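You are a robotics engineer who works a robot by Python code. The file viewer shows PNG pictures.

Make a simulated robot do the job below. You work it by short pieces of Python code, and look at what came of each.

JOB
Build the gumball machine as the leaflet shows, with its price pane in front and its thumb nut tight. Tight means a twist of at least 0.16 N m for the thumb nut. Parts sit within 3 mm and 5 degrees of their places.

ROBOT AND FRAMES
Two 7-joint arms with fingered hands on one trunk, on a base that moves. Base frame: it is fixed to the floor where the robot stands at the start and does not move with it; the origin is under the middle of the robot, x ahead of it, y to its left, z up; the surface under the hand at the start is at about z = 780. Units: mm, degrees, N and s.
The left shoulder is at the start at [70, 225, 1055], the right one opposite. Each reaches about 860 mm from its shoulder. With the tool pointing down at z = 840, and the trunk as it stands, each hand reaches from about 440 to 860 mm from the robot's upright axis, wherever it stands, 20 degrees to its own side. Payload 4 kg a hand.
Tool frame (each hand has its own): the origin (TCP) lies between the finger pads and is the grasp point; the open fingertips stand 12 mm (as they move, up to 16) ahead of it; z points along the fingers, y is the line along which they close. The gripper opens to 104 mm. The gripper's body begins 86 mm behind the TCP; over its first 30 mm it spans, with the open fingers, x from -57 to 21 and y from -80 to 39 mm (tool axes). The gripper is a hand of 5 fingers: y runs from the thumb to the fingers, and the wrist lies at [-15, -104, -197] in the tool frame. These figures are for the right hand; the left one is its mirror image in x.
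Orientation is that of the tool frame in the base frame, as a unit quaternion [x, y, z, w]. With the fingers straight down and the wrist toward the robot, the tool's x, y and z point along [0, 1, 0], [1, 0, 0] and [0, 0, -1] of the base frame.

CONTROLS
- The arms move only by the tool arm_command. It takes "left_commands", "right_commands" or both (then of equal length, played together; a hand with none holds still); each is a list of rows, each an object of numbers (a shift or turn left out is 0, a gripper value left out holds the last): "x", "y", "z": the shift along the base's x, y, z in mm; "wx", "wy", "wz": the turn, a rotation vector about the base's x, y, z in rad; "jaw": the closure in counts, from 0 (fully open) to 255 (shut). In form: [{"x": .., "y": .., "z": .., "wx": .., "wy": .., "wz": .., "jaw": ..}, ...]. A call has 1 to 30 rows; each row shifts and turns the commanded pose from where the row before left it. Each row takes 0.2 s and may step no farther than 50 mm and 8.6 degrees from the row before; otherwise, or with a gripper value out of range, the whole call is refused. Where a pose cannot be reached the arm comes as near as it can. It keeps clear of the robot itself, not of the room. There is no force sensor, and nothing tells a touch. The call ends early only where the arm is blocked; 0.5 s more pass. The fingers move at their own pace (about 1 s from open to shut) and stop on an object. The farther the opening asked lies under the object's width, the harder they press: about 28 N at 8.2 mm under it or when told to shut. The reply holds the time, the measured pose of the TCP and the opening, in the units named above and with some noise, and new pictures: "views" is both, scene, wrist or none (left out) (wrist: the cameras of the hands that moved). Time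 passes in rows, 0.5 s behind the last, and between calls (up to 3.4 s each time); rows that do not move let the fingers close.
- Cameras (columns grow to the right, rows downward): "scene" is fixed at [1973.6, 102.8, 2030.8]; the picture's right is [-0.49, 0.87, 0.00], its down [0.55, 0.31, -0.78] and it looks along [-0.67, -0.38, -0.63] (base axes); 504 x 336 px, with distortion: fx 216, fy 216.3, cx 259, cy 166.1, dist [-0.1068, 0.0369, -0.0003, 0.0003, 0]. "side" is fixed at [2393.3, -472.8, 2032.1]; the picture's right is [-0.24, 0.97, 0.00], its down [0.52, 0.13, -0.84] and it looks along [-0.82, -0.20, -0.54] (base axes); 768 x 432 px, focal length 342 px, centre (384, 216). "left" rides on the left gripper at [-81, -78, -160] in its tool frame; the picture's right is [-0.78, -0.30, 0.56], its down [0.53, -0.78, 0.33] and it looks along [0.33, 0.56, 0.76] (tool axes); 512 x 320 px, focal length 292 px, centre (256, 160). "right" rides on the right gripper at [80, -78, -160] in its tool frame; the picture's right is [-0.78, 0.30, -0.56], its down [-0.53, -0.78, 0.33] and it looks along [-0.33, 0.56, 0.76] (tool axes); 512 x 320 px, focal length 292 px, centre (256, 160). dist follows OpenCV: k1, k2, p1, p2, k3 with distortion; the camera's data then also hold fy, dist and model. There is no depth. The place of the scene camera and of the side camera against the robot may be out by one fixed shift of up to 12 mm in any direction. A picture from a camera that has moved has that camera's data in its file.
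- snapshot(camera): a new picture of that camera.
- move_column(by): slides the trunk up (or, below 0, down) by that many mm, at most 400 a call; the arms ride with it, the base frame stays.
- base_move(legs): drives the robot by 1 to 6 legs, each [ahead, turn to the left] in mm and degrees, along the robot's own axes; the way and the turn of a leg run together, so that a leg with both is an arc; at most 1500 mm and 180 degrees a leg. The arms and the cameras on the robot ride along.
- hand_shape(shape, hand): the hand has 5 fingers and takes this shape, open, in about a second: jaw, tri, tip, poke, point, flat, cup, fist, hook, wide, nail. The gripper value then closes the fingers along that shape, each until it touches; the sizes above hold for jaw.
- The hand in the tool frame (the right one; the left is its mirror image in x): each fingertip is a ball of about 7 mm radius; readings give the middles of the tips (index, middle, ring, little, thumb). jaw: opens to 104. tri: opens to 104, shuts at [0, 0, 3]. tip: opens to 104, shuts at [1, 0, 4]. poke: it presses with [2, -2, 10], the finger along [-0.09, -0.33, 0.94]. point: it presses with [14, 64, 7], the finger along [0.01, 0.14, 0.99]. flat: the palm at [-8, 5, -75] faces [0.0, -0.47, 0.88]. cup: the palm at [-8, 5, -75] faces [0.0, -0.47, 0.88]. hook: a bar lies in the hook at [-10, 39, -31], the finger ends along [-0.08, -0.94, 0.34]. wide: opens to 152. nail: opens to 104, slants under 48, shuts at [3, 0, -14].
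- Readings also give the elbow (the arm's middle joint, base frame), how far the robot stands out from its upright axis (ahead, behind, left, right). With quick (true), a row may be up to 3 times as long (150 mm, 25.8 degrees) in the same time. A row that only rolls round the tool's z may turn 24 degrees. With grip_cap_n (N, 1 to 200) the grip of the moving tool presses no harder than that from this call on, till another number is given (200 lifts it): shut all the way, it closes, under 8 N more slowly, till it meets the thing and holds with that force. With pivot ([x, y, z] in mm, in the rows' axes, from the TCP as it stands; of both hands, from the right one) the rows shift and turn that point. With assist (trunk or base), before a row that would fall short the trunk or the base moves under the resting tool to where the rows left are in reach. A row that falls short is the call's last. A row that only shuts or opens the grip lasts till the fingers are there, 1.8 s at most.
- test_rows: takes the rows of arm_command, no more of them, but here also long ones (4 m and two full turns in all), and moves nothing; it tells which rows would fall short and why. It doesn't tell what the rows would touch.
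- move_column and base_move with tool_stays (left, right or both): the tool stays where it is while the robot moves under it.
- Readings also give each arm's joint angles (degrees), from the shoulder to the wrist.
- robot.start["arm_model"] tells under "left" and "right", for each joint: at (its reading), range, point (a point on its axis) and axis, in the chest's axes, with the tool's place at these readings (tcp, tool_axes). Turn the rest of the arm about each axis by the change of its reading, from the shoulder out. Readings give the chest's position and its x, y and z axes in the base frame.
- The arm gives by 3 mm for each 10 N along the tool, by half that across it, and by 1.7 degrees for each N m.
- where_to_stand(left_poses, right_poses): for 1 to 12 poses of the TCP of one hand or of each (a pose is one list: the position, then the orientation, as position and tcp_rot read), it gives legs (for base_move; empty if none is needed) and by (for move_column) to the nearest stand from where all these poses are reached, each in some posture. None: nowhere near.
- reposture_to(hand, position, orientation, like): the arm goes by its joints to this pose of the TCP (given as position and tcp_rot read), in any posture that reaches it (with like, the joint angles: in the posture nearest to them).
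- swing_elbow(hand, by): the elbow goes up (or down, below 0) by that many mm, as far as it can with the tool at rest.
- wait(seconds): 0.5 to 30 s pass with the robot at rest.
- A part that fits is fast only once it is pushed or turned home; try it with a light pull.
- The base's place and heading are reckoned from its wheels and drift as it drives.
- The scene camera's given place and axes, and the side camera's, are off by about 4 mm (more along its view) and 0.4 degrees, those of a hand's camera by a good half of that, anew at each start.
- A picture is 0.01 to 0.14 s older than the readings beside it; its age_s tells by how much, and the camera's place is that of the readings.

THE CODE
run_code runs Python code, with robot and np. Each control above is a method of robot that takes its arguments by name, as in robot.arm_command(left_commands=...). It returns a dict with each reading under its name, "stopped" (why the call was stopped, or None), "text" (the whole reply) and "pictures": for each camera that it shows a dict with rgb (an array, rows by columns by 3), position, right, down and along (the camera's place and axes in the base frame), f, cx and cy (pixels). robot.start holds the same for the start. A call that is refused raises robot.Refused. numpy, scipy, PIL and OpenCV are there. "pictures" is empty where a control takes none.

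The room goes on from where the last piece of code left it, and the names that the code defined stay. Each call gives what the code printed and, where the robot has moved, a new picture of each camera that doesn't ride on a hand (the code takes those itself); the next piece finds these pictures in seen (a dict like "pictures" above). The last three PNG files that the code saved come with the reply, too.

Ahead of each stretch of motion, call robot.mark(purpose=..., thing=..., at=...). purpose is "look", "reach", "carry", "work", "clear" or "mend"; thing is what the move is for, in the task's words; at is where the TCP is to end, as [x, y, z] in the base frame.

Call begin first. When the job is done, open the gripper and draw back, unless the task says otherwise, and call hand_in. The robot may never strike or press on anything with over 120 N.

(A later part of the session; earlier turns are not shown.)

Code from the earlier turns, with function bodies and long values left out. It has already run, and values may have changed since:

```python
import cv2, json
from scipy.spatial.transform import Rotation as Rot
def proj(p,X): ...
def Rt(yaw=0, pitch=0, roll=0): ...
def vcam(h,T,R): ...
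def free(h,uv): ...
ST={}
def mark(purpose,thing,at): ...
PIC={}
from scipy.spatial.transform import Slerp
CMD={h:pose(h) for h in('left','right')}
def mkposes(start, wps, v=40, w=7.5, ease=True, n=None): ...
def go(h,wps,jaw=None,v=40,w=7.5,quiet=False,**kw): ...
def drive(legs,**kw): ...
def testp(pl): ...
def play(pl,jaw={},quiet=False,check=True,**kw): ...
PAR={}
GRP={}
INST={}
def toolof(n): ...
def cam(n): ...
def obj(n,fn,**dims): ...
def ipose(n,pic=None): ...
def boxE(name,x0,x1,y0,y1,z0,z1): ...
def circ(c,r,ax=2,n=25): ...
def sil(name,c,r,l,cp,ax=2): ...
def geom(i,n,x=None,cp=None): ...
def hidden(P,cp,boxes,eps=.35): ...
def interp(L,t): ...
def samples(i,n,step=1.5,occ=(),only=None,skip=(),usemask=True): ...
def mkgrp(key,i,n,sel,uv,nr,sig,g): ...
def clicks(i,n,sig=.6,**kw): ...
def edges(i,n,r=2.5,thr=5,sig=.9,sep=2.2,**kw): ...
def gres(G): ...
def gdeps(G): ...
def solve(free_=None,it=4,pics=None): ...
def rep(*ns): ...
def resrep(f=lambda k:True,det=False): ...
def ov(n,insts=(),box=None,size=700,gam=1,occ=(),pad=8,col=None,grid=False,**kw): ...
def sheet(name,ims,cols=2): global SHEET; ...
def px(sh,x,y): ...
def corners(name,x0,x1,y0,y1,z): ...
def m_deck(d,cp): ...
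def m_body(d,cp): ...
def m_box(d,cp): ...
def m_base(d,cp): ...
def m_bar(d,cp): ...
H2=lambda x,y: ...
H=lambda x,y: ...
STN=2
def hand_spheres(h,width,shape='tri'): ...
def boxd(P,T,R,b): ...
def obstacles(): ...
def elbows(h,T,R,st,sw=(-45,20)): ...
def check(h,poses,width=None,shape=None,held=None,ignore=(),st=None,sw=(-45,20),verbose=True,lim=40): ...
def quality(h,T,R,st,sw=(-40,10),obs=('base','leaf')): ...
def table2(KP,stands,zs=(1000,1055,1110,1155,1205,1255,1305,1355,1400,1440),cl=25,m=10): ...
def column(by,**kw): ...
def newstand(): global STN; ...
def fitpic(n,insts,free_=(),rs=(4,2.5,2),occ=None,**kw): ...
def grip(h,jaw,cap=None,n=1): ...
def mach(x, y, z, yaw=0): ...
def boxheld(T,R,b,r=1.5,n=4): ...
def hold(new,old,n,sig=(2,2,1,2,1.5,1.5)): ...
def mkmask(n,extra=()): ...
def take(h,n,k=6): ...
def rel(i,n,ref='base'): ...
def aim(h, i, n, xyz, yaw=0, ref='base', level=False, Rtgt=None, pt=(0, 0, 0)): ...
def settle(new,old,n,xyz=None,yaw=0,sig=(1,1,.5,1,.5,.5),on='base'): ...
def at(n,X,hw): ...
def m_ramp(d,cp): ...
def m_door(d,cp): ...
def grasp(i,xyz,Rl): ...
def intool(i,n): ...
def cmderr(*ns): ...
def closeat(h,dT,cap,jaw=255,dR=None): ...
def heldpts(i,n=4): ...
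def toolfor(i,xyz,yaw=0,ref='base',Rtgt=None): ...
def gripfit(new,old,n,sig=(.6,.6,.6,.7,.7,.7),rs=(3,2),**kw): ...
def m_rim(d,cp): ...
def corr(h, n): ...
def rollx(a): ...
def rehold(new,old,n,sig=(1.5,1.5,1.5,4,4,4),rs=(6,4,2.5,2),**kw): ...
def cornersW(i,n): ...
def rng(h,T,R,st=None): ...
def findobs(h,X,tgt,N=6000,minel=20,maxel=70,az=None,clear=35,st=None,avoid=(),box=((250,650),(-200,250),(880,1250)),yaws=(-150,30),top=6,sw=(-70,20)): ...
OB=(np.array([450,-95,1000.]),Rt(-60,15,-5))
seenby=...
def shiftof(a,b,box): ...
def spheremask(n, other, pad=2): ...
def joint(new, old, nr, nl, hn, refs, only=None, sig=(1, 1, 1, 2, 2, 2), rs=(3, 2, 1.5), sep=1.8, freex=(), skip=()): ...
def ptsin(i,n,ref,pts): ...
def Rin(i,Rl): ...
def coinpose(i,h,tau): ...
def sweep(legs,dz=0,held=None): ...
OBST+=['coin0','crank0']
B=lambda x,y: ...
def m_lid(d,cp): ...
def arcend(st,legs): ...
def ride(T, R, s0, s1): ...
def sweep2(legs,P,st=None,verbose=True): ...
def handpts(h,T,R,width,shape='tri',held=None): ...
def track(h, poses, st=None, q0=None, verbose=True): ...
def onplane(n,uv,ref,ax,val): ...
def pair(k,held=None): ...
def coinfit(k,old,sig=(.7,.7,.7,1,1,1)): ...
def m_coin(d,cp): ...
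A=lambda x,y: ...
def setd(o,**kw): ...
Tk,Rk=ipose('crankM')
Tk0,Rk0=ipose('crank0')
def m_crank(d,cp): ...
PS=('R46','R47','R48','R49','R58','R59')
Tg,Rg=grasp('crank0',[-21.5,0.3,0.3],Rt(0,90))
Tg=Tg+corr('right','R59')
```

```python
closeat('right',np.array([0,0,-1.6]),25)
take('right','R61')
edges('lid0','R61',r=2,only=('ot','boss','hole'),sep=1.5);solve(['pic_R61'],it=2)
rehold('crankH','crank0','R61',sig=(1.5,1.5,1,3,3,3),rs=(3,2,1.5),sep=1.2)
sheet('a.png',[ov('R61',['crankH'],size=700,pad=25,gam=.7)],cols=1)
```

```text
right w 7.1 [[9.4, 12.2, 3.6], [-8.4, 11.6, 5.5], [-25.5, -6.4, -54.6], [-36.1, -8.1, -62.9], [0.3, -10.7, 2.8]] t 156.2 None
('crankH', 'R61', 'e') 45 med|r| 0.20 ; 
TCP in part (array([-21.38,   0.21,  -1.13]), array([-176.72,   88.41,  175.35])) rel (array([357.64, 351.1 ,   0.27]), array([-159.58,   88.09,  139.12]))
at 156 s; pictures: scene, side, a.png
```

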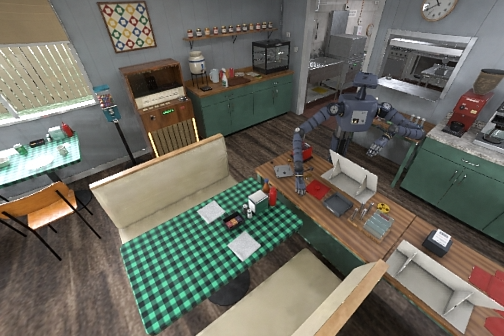

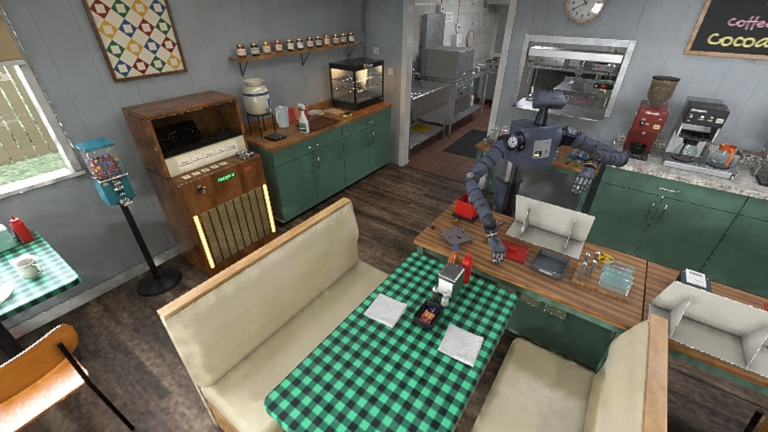

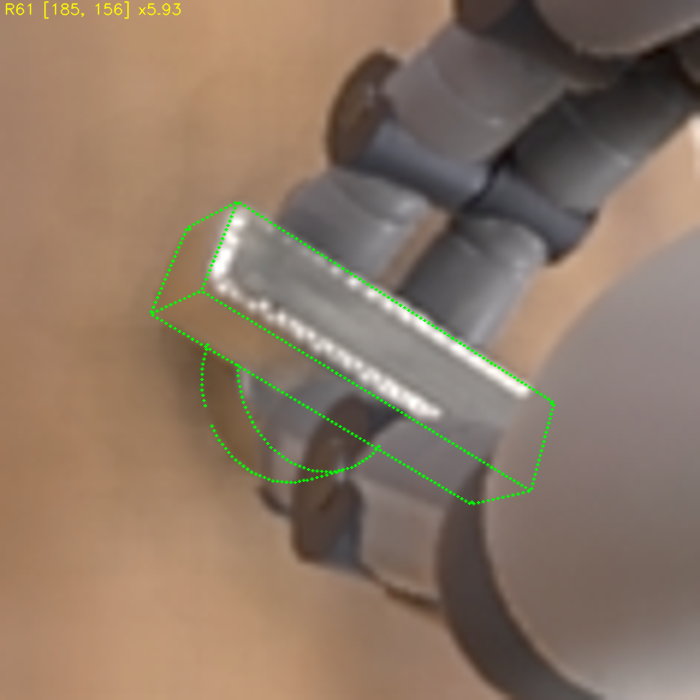

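```python
OBST.remove('crank0');hp=heldpts('crankH')
T0,R0=CMD['right']
mark('carry','crank',Tk+Rk@[-21.4,0,0])
go('right',[(T0+[-2,0,35],R0),(np.array([780,100,915.]),Rt(62,10))],v=40)
take('right','R62')
LEG=[[-130,-51.5]]
m=sweep(LEG,held={'right':hp})
sheet('a.png',[ov('R62',['crankH'],size=700,pad=25,gam=.7)],cols=1)
if m>25:
    drive(LEG);newstand();PAR['st_%d'%STN]['x'][:]=PAR['st_6']['x'];PAR['st_%d'%STN]['m'][:]=PAR['st_6']['x']
    take('left','L63');take('right','R63')
    fitpic('L63',['bodyM','deck0'],rs=(4,3,2))
    sheet('b.png',[ov('L63',['bodyM','coinM','deck0'],box=(0,0,512,320),size=1000),ov('R63',['crankH','deck0'],box=(0,0,512,320),size=1000)],cols=1)
```

```text
EXTRA {"right joints allow a turn about the tool's z of": [0.0, 0.0]}
right at [779.3  99.6 914.7] ypr [61.8 10.   0.1] err [-0.7 -0.4 -0.3] [ 0.   0.1 -0.1] w 5.4 q [8, 79, -31, 94, 76, -21, 1] elb [ 579 -275 1210] {'cam': 295, 'wrist': 288, 'fore': 127, 'leaf': 215} n 5 t 157.8
sweep ends [-23. -63.] 0.1 {}
left [ 429.07  -58.53 1115.1 ] ypr [-54.86  15.04  -3.02] w 103.5 q [68.2, 41.8, -65.9, 125.7, 62.1, -58.0, 27.7] elb [ 286.03  368.91 1192.8 ]
right [ 492.35 -535.23  915.5 ] ypr [10.59  9.95  0.01] w 4.8 q [7.8, 78.9, -30.9, 94.2, 76.1, -21.4, 0.5] elb [  72.62 -609.8  1209.1 ]
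t 160.6 chest [ -26.    -63.78 1281.2 ] head 0.4 stopped None
('bodyM', 'L63', 'e') 355 med|r| 0.18 ; ('deck0', 'L63', 'e') 103 med|r| 0.08 ; 
pic_L63 [ 0.04  0.01 -0.12  0.03 -0.08  0.01] +- [0.69 0.69 0.41 0.07 0.06 0.09]
st_8 [3.57 1.79 0.46] +- [0.79 0.77 0.11]
at 161 s; pictures: scene, side, a.png, b.png
```

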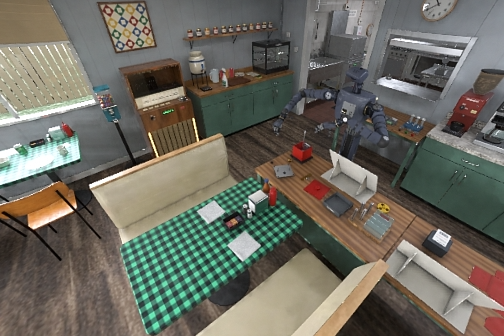

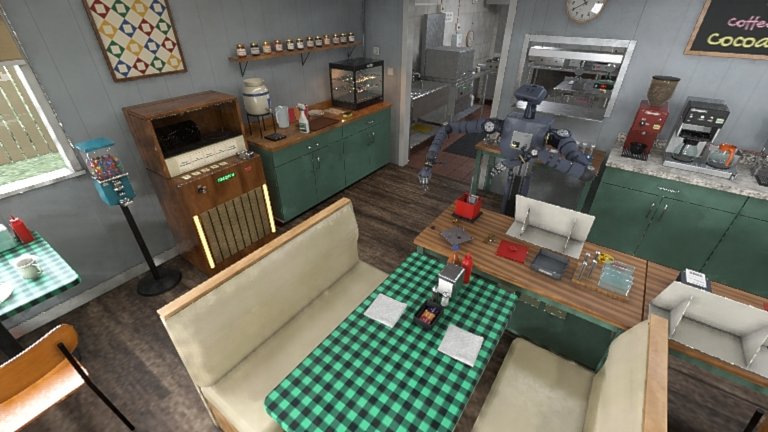

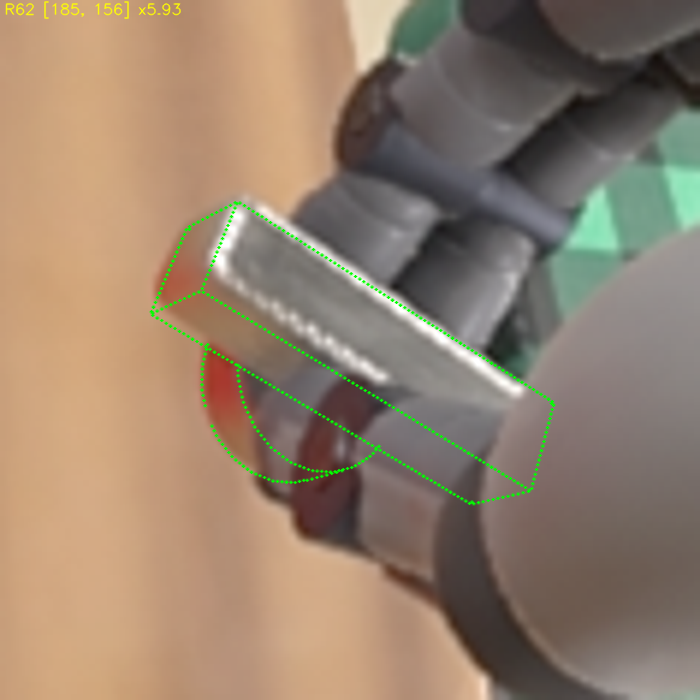

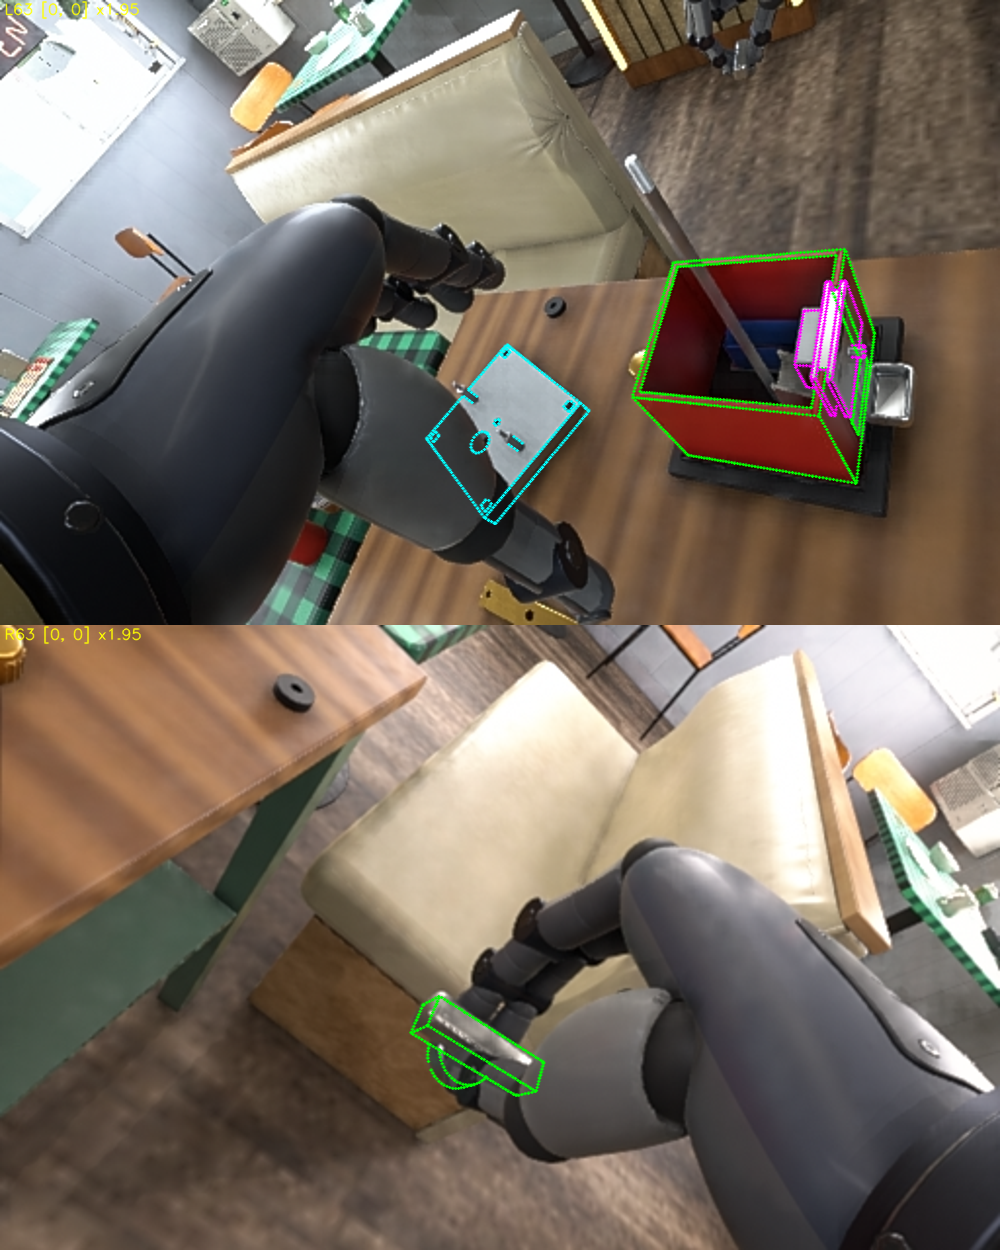

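```python
for n in('R61','R62','R63'): print(n,PIC[n]['tips'])
seenby('crank63','crankH','R63')
T,R=toolof('R63')
sheet('a.png',[ov('R62',[],box=(195,165,305,275),size=750,gam=.7),ov('R63',[],box=(195,165,305,275),size=750,gam=.7),ov('L63',[],box=at('L63',T,30),size=750,gam=.7),ov('L63',['crank63'],box=at('L63',T,30),size=750,gam=.7)],cols=2)
```

```text
R61 [[9.4, 12.2, 3.6], [-8.4, 11.6, 5.5], [-25.5, -6.4, -54.6], [-36.1, -8.1, -62.9], [0.3, -10.7, 2.8]]
R62 [[7.5, 10.4, 2.7], [-6.6, 9.8, 4.1], [-25.0, -5.5, -64.7], [-36.7, -6.6, -70.1], [1.3, -9.5, 3.4]]
R63 [[7.8, 12.0, 3.5], [-6.6, 9.8, 4.1], [-25.4, -3.5, -65.0], [-36.7, -6.6, -70.1], [1.9, -10.1, 3.0]]
at 161 s; pictures: a.png
```

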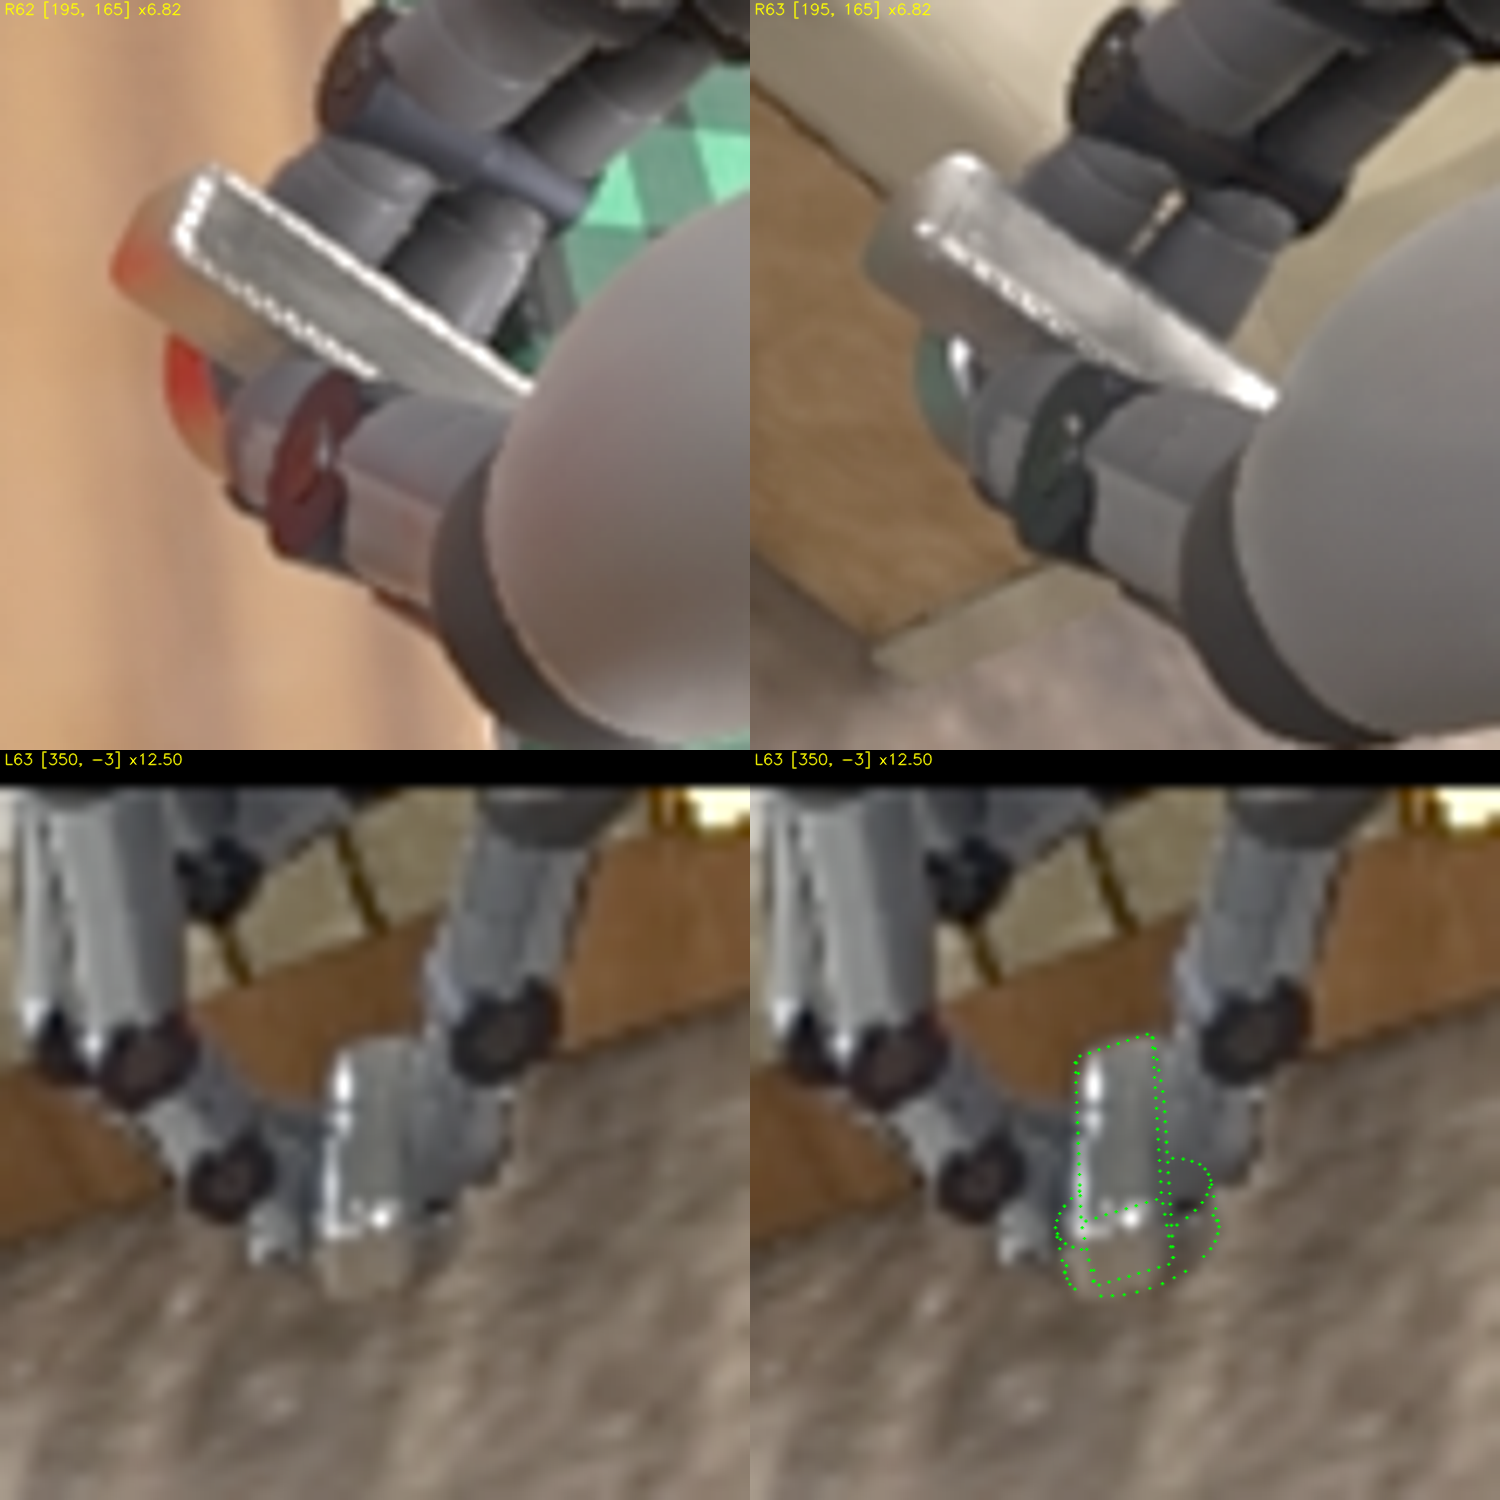

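```python
rehold('crankH2','crankH','R62',sig=(1,1,1,2,2,2),rs=(3,2,1.5),sep=1.2);hp=heldpts('crankH2')
Tp,Rp=toolfor('crankH2',[-26,0.3,23.25],ref='coinM');print(Tp,Rp.round(3))
T0,R0=CMD['right'];sl=Slerp([0,1],Rot.from_matrix([R0,Rp]))
ps=mkposes(CMD['right'],[(np.array([385,-420,905.]),sl(.5).as_matrix()),(np.array([333,-290,885.]),sl(.9).as_matrix()),(Tp+[-8,-8,1],Rp),(Tp,Rp)],v=40)
check('right',ps,held=hp,sw=(-100,20),lim=60);track('right',ps)
TO,RO=np.array([440,-95,985.]),OB[1]
pl=mkposes(CMD['left'],[(TO,RO)],n=len(ps));check('left',pl);print(testp({'right':ps,'left':pl}))
c=vcam('left',TO,RO);print(c['position'],proj(c,Tk),free('left',proj(c,np.array([Tk,Tk+[-30,0,0]]))))
print(ST['stands out'] if 'stands out' in ST else [ (k,v) for k,v in ST.items() if 'out' in k or 'axis' in k])
```

```text
('crankH2', 'R62', 'e') 68 med|r| 0.40 ; 
TCP in part (array([-21.42,  -0.07,  -2.27]), array([ 170.92,   85.33, -172.22])) rel (array([314.92, 341.4 , 113.73]), array([78.54, 84.38, 15.1 ]))
[ 343.96 -219.94  873.22] [[ 0.05 -0.08  1.  ]
 [ 1.    0.01 -0.05]
 [-0.01  1.    0.08]]
check 14 {'held-bodyM': (31, 13, ''), 'hand-bodyM': (39, 13, 16), 'hand-coinM': (23, 13, 11), 'held-doorM': (24, 13, ''), 'held-coinM': (11, 13, ''), 'hand-doorM': (32, 13, 11), 'hand-table': (43, 13, 13), 'held-rampM': (53, 13, ''), 'hand-rampM': (59, 13, 11)}
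[ -2  81 -25  98  65 -15  12] 46 step 11 [  63 -612 1219] [ 482 -528  915]
[-28  68   5 104  52 -16  12] 38 step 29 [   9 -595 1164] [ 461 -512  914]
[-33  56  12 109  46 -14   7] 32 step 12 [ -36 -564 1119] [ 442 -494  913]
[-37  47  14 112  41  -8   3] 29 step 9 [ -70 -533 1091] [ 425 -475  911]
[-39  39  13 113  40   1  -3] 26 step 8 [ -96 -503 1073] [ 408 -455  909]
[-41  34  11 113  37  11  -6] 25 step 10 [-115 -478 1063] [ 393 -433  906]
[-41  29   7 111  32  21  -6] 24 step 10 [-127 -454 1053] [ 380 -411  904]
[-41  25   3 108  27  32  -7] 25 step 10 [-134 -429 1042] [ 365 -388  901]
[-40  20   0 103  22  43  -8] 26 step 10 [-136 -403 1030] [ 352 -362  897]
[-37  17  -4  98  20  54 -10] 28 step 11 [-130 -383 1018] [ 340 -335  892]
[-34  13  -8  91  17  65 -12] 32 step 10 [-116 -360 1002] [ 334 -305  888]
[-29   9 -11  83  14  74 -13] 31 step 9 [ -96 -334  986] [ 333 -271  882]
[-24   4 -13  75  11  82 -15] 26 step 8 [ -73 -306  973] [ 335 -235  875]
[-22   2 -15  72  10  83 -16] 25 step 3 [ -60 -297  968] [ 344 -220  873]
check 14 {}
True
[ 323.16  -26.03 1125.72] [393.59 150.59] [118.  84.]
[562.0, 270.0, 506.0, 609.0]
at 161 s; pictures: scene, side
```

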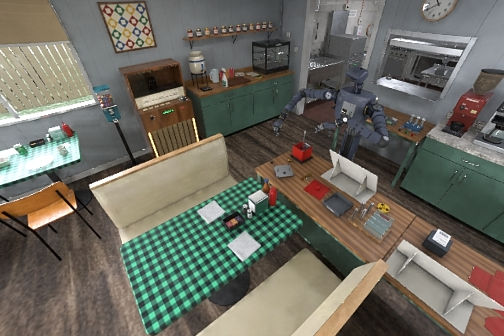

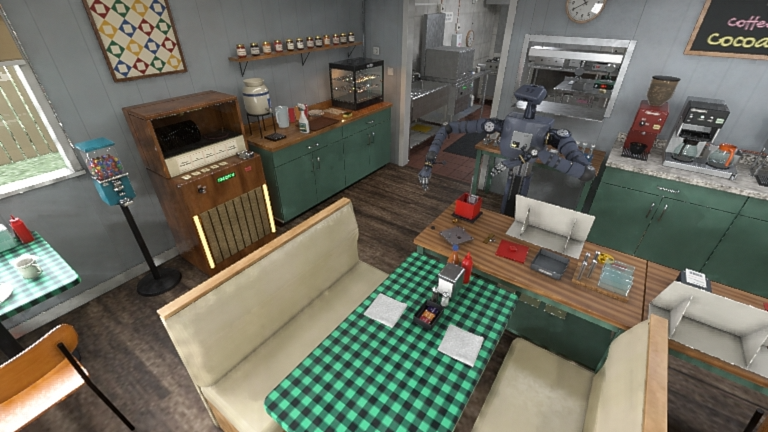

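```python
Tp,Rp=toolfor('crankH',[-26,0.3,23.25],ref='coinM');print(Tp,Rp.round(3))
T0,R0=CMD['right'];sl=Slerp([0,1],Rot.from_matrix([R0,Rp]))
ps=mkposes(CMD['right'],[(np.array([385,-420,905.]),sl(.5).as_matrix()),(np.array([333,-290,885.]),sl(.9).as_matrix()),(Tp+[-8,-8,1],Rp),(Tp,Rp)],v=40)
pl=mkposes(CMD['left'],[(TO,RO)],n=len(ps))
play({'right':ps,'left':pl})
pair(64);seenby('crank64','crankH','R64')
sheet('a.png',[ov('R64',['crankH','coinM','bodyM'],box=(0,0,512,320),size=1100,gam=.7),ov('L64',['crank64','coinM','bodyM'],box=(0,0,512,320),size=1100,gam=.7)],cols=1)
```

```text
[ 344.01 -219.67  874.36] [[ 0.05 -0.02  1.  ]
 [ 1.   -0.   -0.05]
 [ 0.    1.    0.02]]
EXTRA {"left joints allow a turn about the tool's z of": [190.0, -90.0], "right joints allow a turn about the tool's z of": [50.0, -280.0]}
right at [ 343.7 -220.1  875.1] ypr [177.3  88.7 179.8] err [-0.3 -0.4  0.7] [-0.1  0.  -0. ] w 4.7 q [-24, 2, -14, 76, 10, 78, -16] elb [ -74 -294  971] {'cam': 257, 'wrist': 177, 'fore': 249, 'leaf': 291} n 13 t 163.8
left at [440.5 -97.9 986. ] ypr [-59.8  15.   -4.9] err [ 0.5 -2.9  1. ] [ 0.1 -0.1  0.2] w 103.5 q [56, 35, -74, 112, 55, -43, 16] elb [ 277  338 1130] {'cam': 212, 'wrist': 145, 'fore': 224, 'leaf': 85} n 13 t 163.8
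at 164 s; pictures: scene, side, a.png
```

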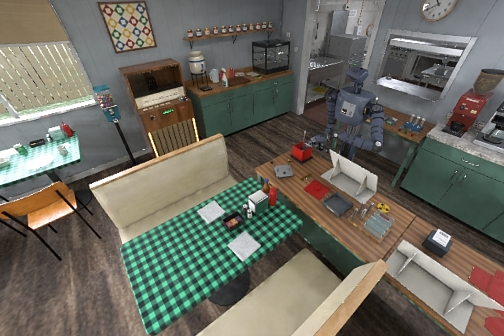

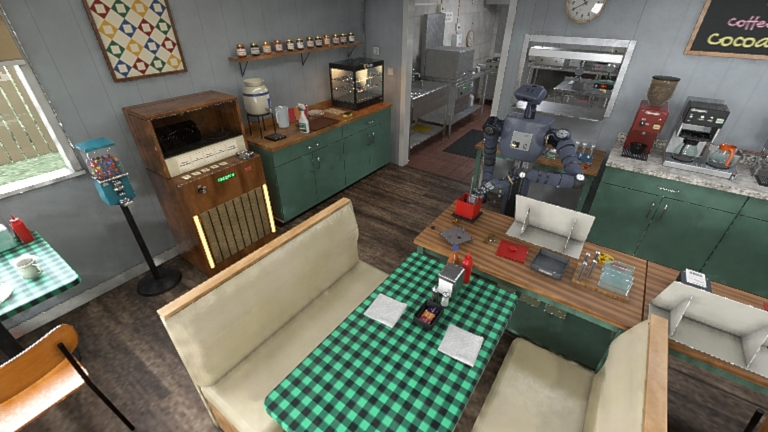

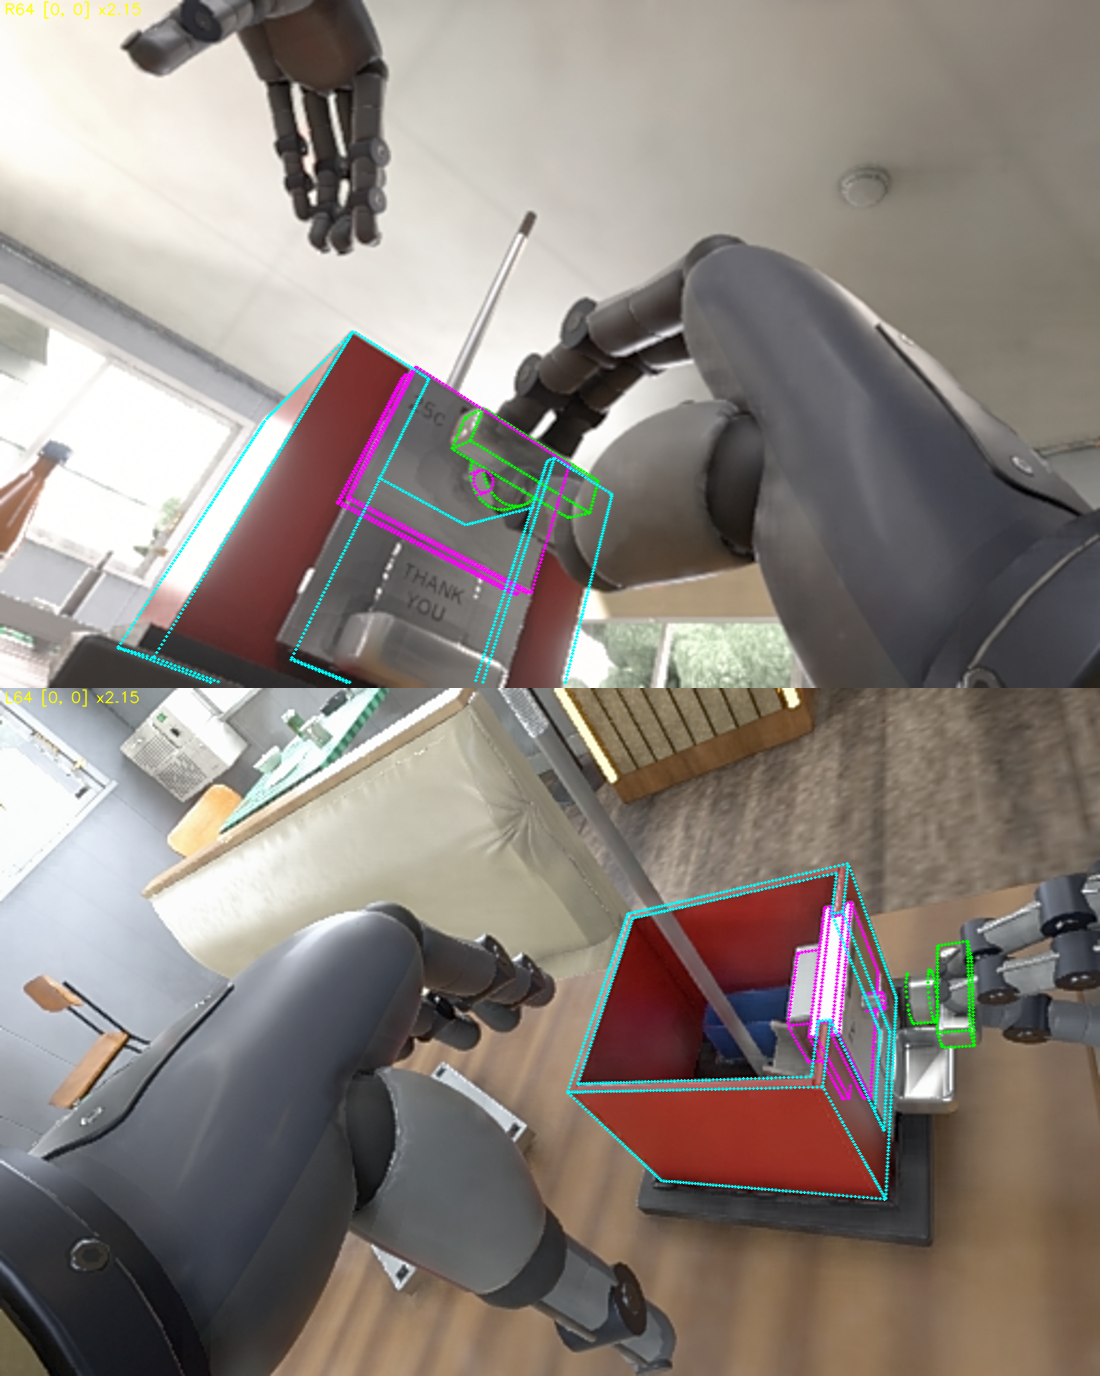

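```python
RF={'bodyM':dict(skip=('ob','so','si','sb')),'base':dict(only=('rod','thr')),'coinM':dict(only=('fvF','ft','kt')),'doorM':dict(only=('fvF',))}
def crankfit(k,old,sig=(.7,.7,.7,1.5,1.5,1.5),**kw):
    i='crank%d'%k;n='R%d'%k
    joint(i,old,n,'L%d'%k,n,RF,sep=1.2,sig=sig,**kw)
    print('rel coin',rel(i,n,'coinM')[0]-[0,0,23.25],rel(i,n,'coinM')[1]);cmderr(n)
    T,R=ipose(i);X=T+R@[-5,0,0]
    sheet('a.png',[ov(n,[i,'coinM'],box=at(n,X,45),size=750,occ=[i,'bodyM'],gam=.7),ov('L%d'%k,[i,'coinM'],box=at('L%d'%k,X,32),size=750,occ=[i,'bodyM'],gam=.7),ov(n,[],box=at(n,X,45),size=750,gam=.7),ov('L%d'%k,[],box=at('L%d'%k,X,32),size=750,gam=.7)],cols=2)
PIC['L64']['mask']=None;mkmask('L64')
crankfit(64,'crankH',sig=(1,1,1,3,3,3),freex=['st_8'])
```

```text
('bodyM', 'R64', 'e') 250 med|r| 0.22 ; ('base', 'R64', 'e') 149 med|r| 0.48 ; ('coinM', 'R64', 'e') 39 med|r| 0.37 ; ('doorM', 'R64', 'e') 74 med|r| 0.52 ; ('crank64', 'R64', 'e') 62 med|r| 0.44 ; ('bodyM', 'L64', 'e') 474 med|r| 0.17 ; ('base', 'L64', 'e') 252 med|r| 0.17 ; ('coinM', 'L64', 'e') 148 med|r| 0.24 ; ('doorM', 'L64', 'e') 18 med|r| 0.17 ; ('crank64', 'L64', 'e') 97 med|r| 0.57 ; 
p_crank64 [ 0.72  0.78 21.36  2.4  -0.4  -0.43] +- [0.22 0.31 0.28 0.63 0.79 0.4 ]
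pic_R64 [-0.34 -0.59 -0.09  0.06 -0.03 -0.11] +- [0.27 0.15 0.21 0.05 0.08 0.05]
pic_L64 [ 0.72 -0.19 -0.48  0.02  0.01  0.03] +- [0.19 0.18 0.26 0.06 0.04 0.06]
rel coin [-25.94   0.02   0.04] [-0.62 -0.46  2.34]
R64 seen-cmd [ 0.08 -0.68 -0.21] [-0.06 -0.02 -0.2 ] reads [-0.3 -0.4  0.7] [ 1.2  0.2 -1. ]
at 164 s; pictures: a.png
```

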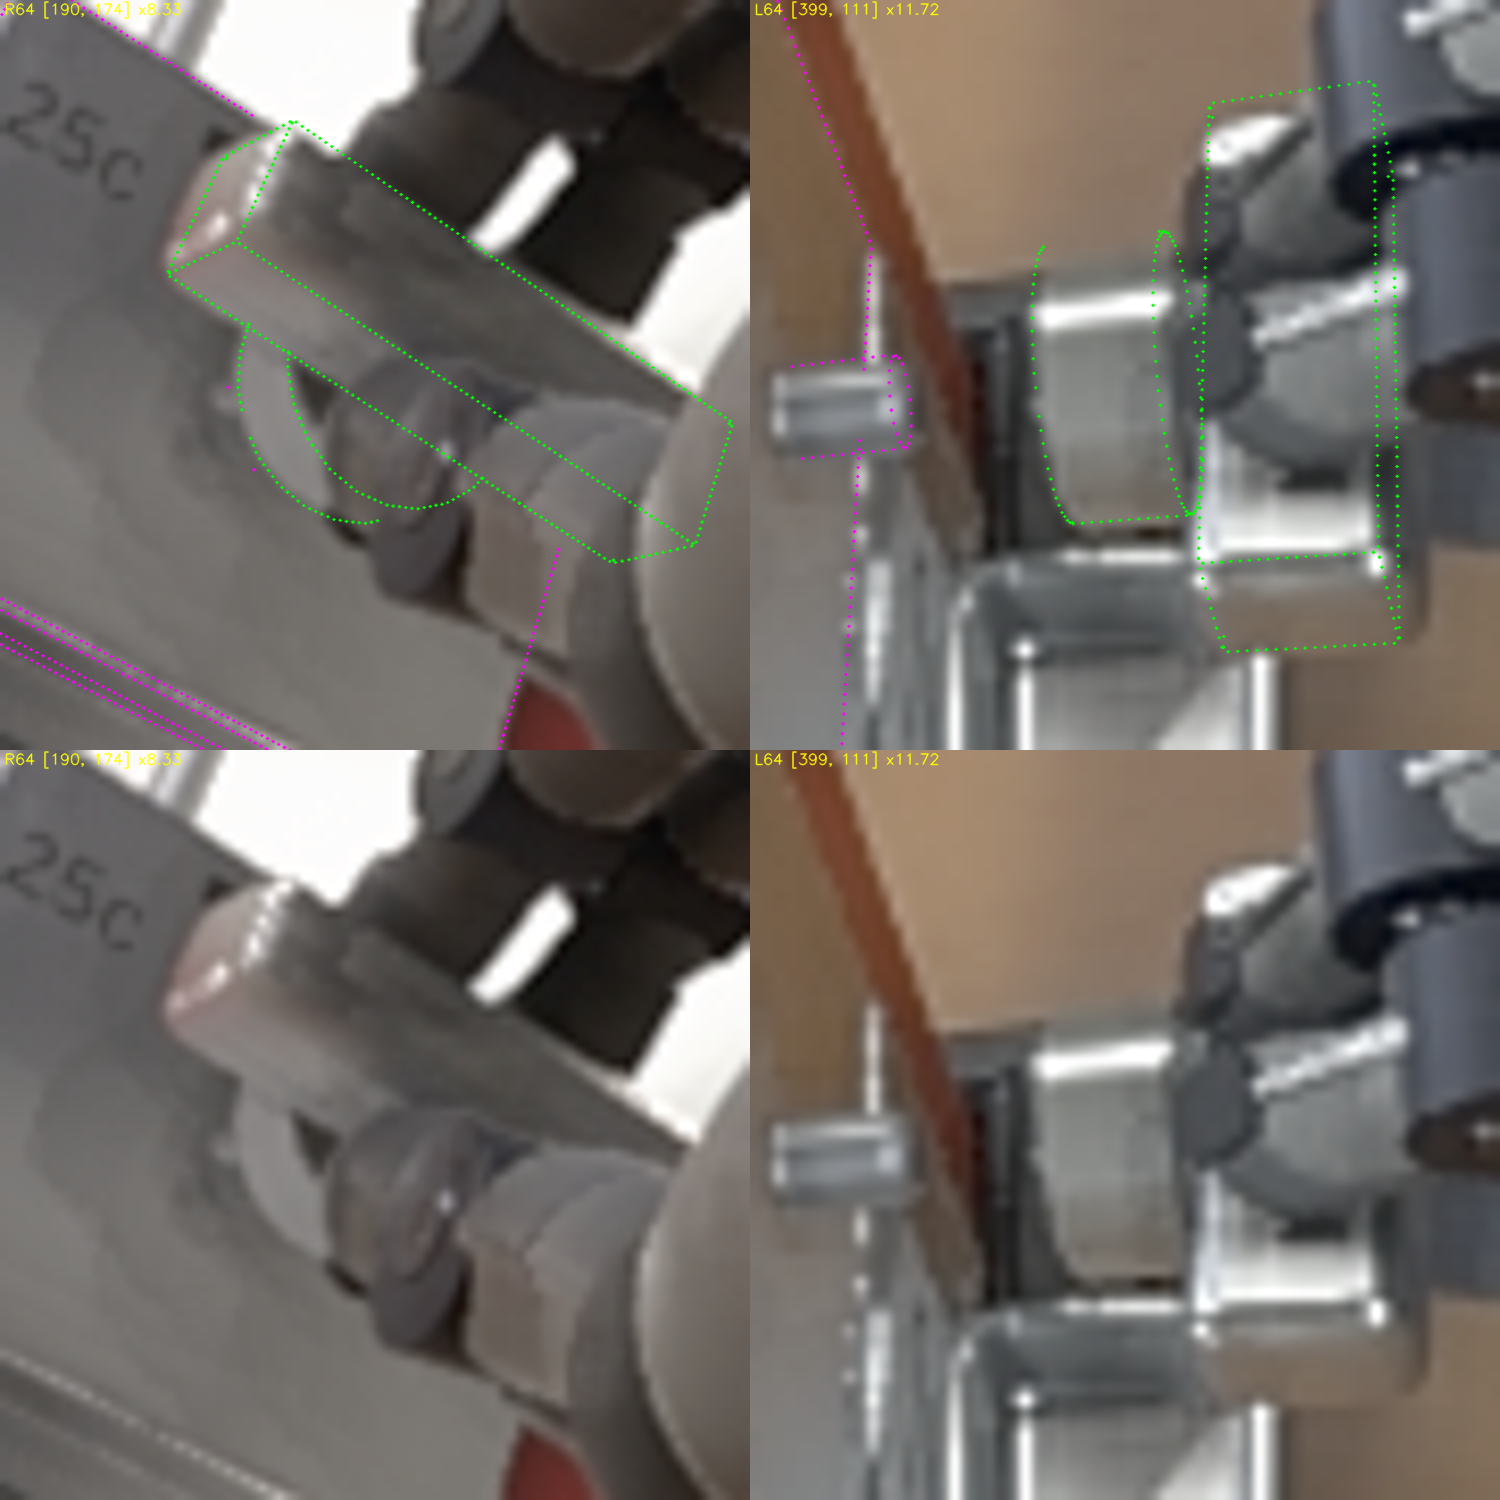

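```python
def maskpoly(n,sh,*polys):
    for q in polys: cv2.fillPoly(PIC[n]['mask'],[np.round([px(sh,*p) for p in q]).astype(np.int32)],0)
maskpoly('L64','a',[(1170,190),(1215,175),(1300,120),(1310,0),(1499,0),(1499,545),(1410,545),(1370,480),(1270,490),(1200,420),(1165,400)])
maskpoly('R64','a',[(325,440),(380,365),(450,350),(560,390),(680,410),(749,370),(749,749),(470,749),(370,600),(325,520)])
for k in [k for k in GRP if k[0] in('crank0','crankH','crankH2')]: GRP.pop(k)
setd('crank',x0=(10.3,.5),x1=(21.8,.5),l=(22.7,.4),w=(5.1,.3),r=(10.6,.4),hh=(9.5,.5))
crankfit(64,'crank64',sig=(1,1,1,2,2,2),freex=['d_crank'],rs=(2,1.5,1.5));rep('d_crank');resrep(lambda k:k[0]=='crank64',det=True)
```

```text
('bodyM', 'R64', 'e') 250 med|r| 0.22 ; ('base', 'R64', 'e') 149 med|r| 0.49 ; ('coinM', 'R64', 'e') 39 med|r| 0.39 ; ('doorM', 'R64', 'e') 74 med|r| 0.52 ; ('crank64', 'R64', 'e') 62 med|r| 0.33 ; ('bodyM', 'L64', 'e') 473 med|r| 0.16 ; ('base', 'L64', 'e') 253 med|r| 0.17 ; ('coinM', 'L64', 'e') 148 med|r| 0.24 ; ('doorM', 'L64', 'e') 18 med|r| 0.16 ; ('crank64', 'L64', 'e') 52 med|r| 0.41 ; 
p_crank64 [ 1.5   0.61 21.29  0.92 -0.16 -0.08] +- [0.32 0.36 0.34 0.76 0.96 0.72]
pic_R64 [-0.46 -0.58 -0.13  0.05 -0.02 -0.11] +- [0.25 0.09 0.21 0.05 0.08 0.04]
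pic_L64 [ 0.72 -0.19 -0.49  0.01  0.01  0.03] +- [0.14 0.15 0.26 0.06 0.04 0.05]
rel coin [-26.1    0.81  -0.18] [-0.68 -0.63  3.25]
R64 seen-cmd [-0.05 -0.66 -0.26] [-0.07 -0.02 -0.2 ] reads [-0.3 -0.4  0.7] [ 1.2  0.2 -1. ]
d_crank x0=10.19(0.30) x1=21.92(0.31) l=22.49(0.26) w=5.42(0.15) r=10.72(0.26) hh=9.57(0.42)
('crank64', 'R64', 'e') {'otF': (0.33, 3), 'otL': (-0.79, 5), 'obF': (-0.03, 13), 'obB': (0.46, 7), 'obL': (-0.65, 5), 'ovFL': (-0.74, 8), 'ovBL': (0.78, 6), 'hub0': (-0.06, 12), 'hub1': (-0.19, 3)}
('crank64', 'L64', 'e') {'otF': (-0.41, 3), 'otB': (0.54, 3), 'otR': (0.22, 4), 'otL': (-0.48, 9), 'obF': (-1.02, 3), 'obL': (0.94, 8), 'ovFL': (-0.34, 2), 'ovBL': (0.11, 3), 'hub0': (0.04, 13), 'hsb': (0.51, 4)}
at 164 s; pictures: a.png
```

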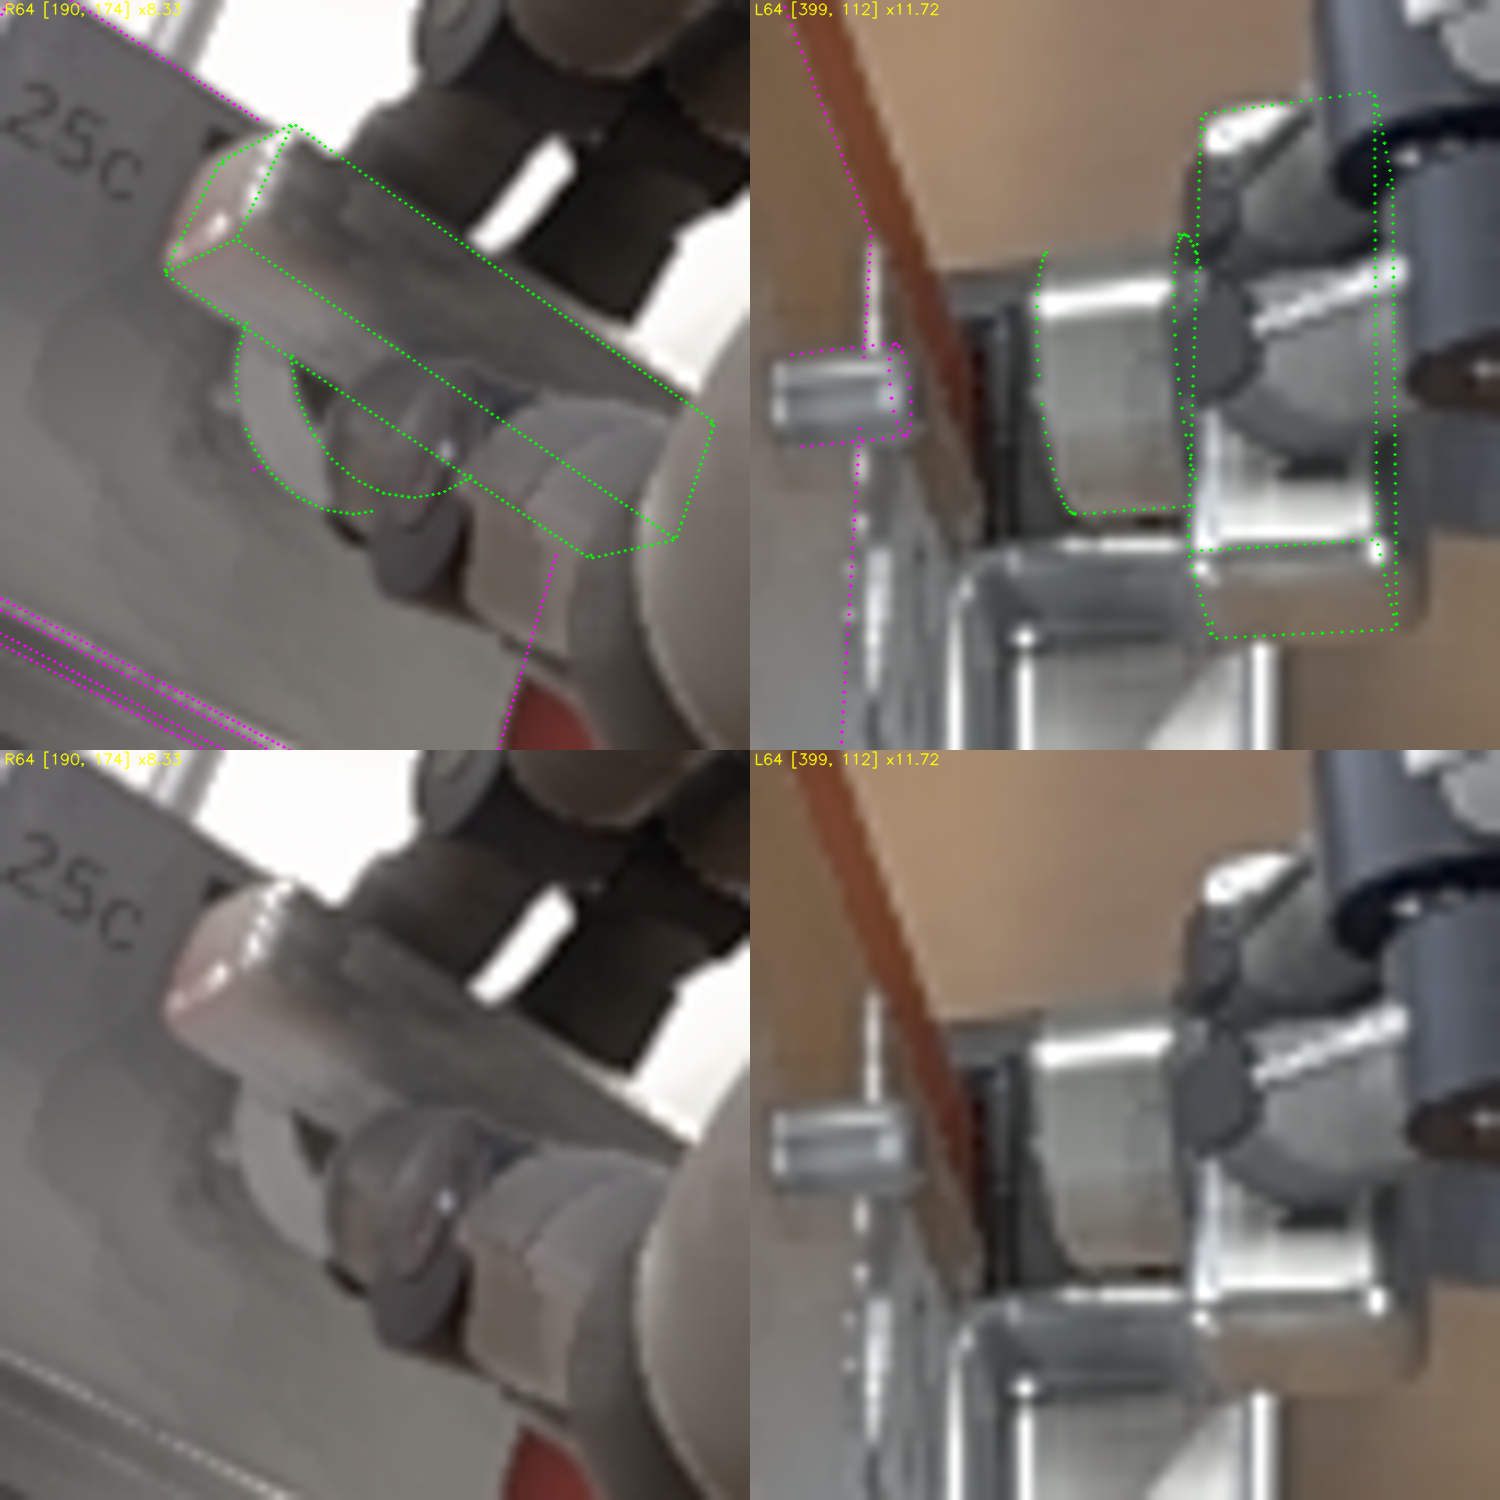

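```python
T,R=aim('right','crank64','R64',[-16.8,0.35,23.2],ref='coinM',level=True,Rtgt=rollx(1.3));print(T-CMD['right'][0])
go('right',[(T,R)],v=6)
pair(65);mkmask('L65')
def shiftmask(new,old,duv):
    m=cv2.warpAffine(PIC[old]['mask'],np.float32([[1,0,duv[0]],[0,1,duv[1]]]),(512,320),flags=cv2.INTER_NEAREST,borderValue=1);PIC[new]['mask']=PIC[new]['mask']&m
def crankmask(k):
    PIC['R%d'%k]['mask']&=PIC['R64']['mask'];mkmask('L%d'%k)
    d=proj(cam('L%d'%k),toolof('R%d'%k)[0])-proj(cam('L64'),toolof('R64')[0]);shiftmask('L%d'%k,'L64',d)
crankmask(65);crankfit(65,'crank64',sig=(.4,.4,.4,.7,.7,.7),rs=(2,1.5))
```

```text
[ 9.28 -0.97  0.34]
EXTRA {"right joints allow a turn about the tool's z of": [80.0, -280.0]}
right at [ 353.1 -222.7  875.4] ypr [ 112.6   88.2 -114.8] err [-0.1 -2.1  0.7] [ 0.2 -0.  -0. ] w 4.7 q [-23, 6, -18, 77, 15, 77, -20] elb [ -68 -317  969] {'cam': 247, 'wrist': 168, 'fore': 241, 'leaf': 293} n 3 t 164.6
('bodyM', 'R65', 'e') 246 med|r| 0.33 ; ('base', 'R65', 'e') 151 med|r| 0.42 ; ('coinM', 'R65', 'e') 43 med|r| 0.49 ; ('doorM', 'R65', 'e') 76 med|r| 0.46 ; ('crank65', 'R65', 'e') 70 med|r| 0.37 ; ('bodyM', 'L65', 'e') 470 med|r| 0.17 ; ('base', 'L65', 'e') 251 med|r| 0.13 ; ('coinM', 'L65', 'e') 134 med|r| 0.24 ; ('doorM', 'L65', 'e') 10 med|r| 0.04 ; ('crank65', 'L65', 'e') 42 med|r| 0.56 ; 
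p_crank65 [ 1.73  0.66 21.17  0.1  -0.12 -0.15] +- [0.19 0.21 0.25 0.5  0.53 0.47]
pic_R65 [-0.12  0.54  0.07  0.06 -0.03 -0.14] +- [0.2  0.08 0.19 0.04 0.08 0.05]
pic_L65 [ 0.64 -0.07 -0.34  0.01  0.01  0.03] +- [0.15 0.15 0.26 0.06 0.04 0.05]
rel coin [-17.14  -0.67   0.51] [-0.15 -0.12  1.75]
R65 seen-cmd [-0.3  -1.91  0.27] [ 0.28 -0.03 -0.21] reads [-0.1 -2.1  0.7] [-0.2 -2.8 -0.3]
at 165 s; pictures: scene, side, a.png
```

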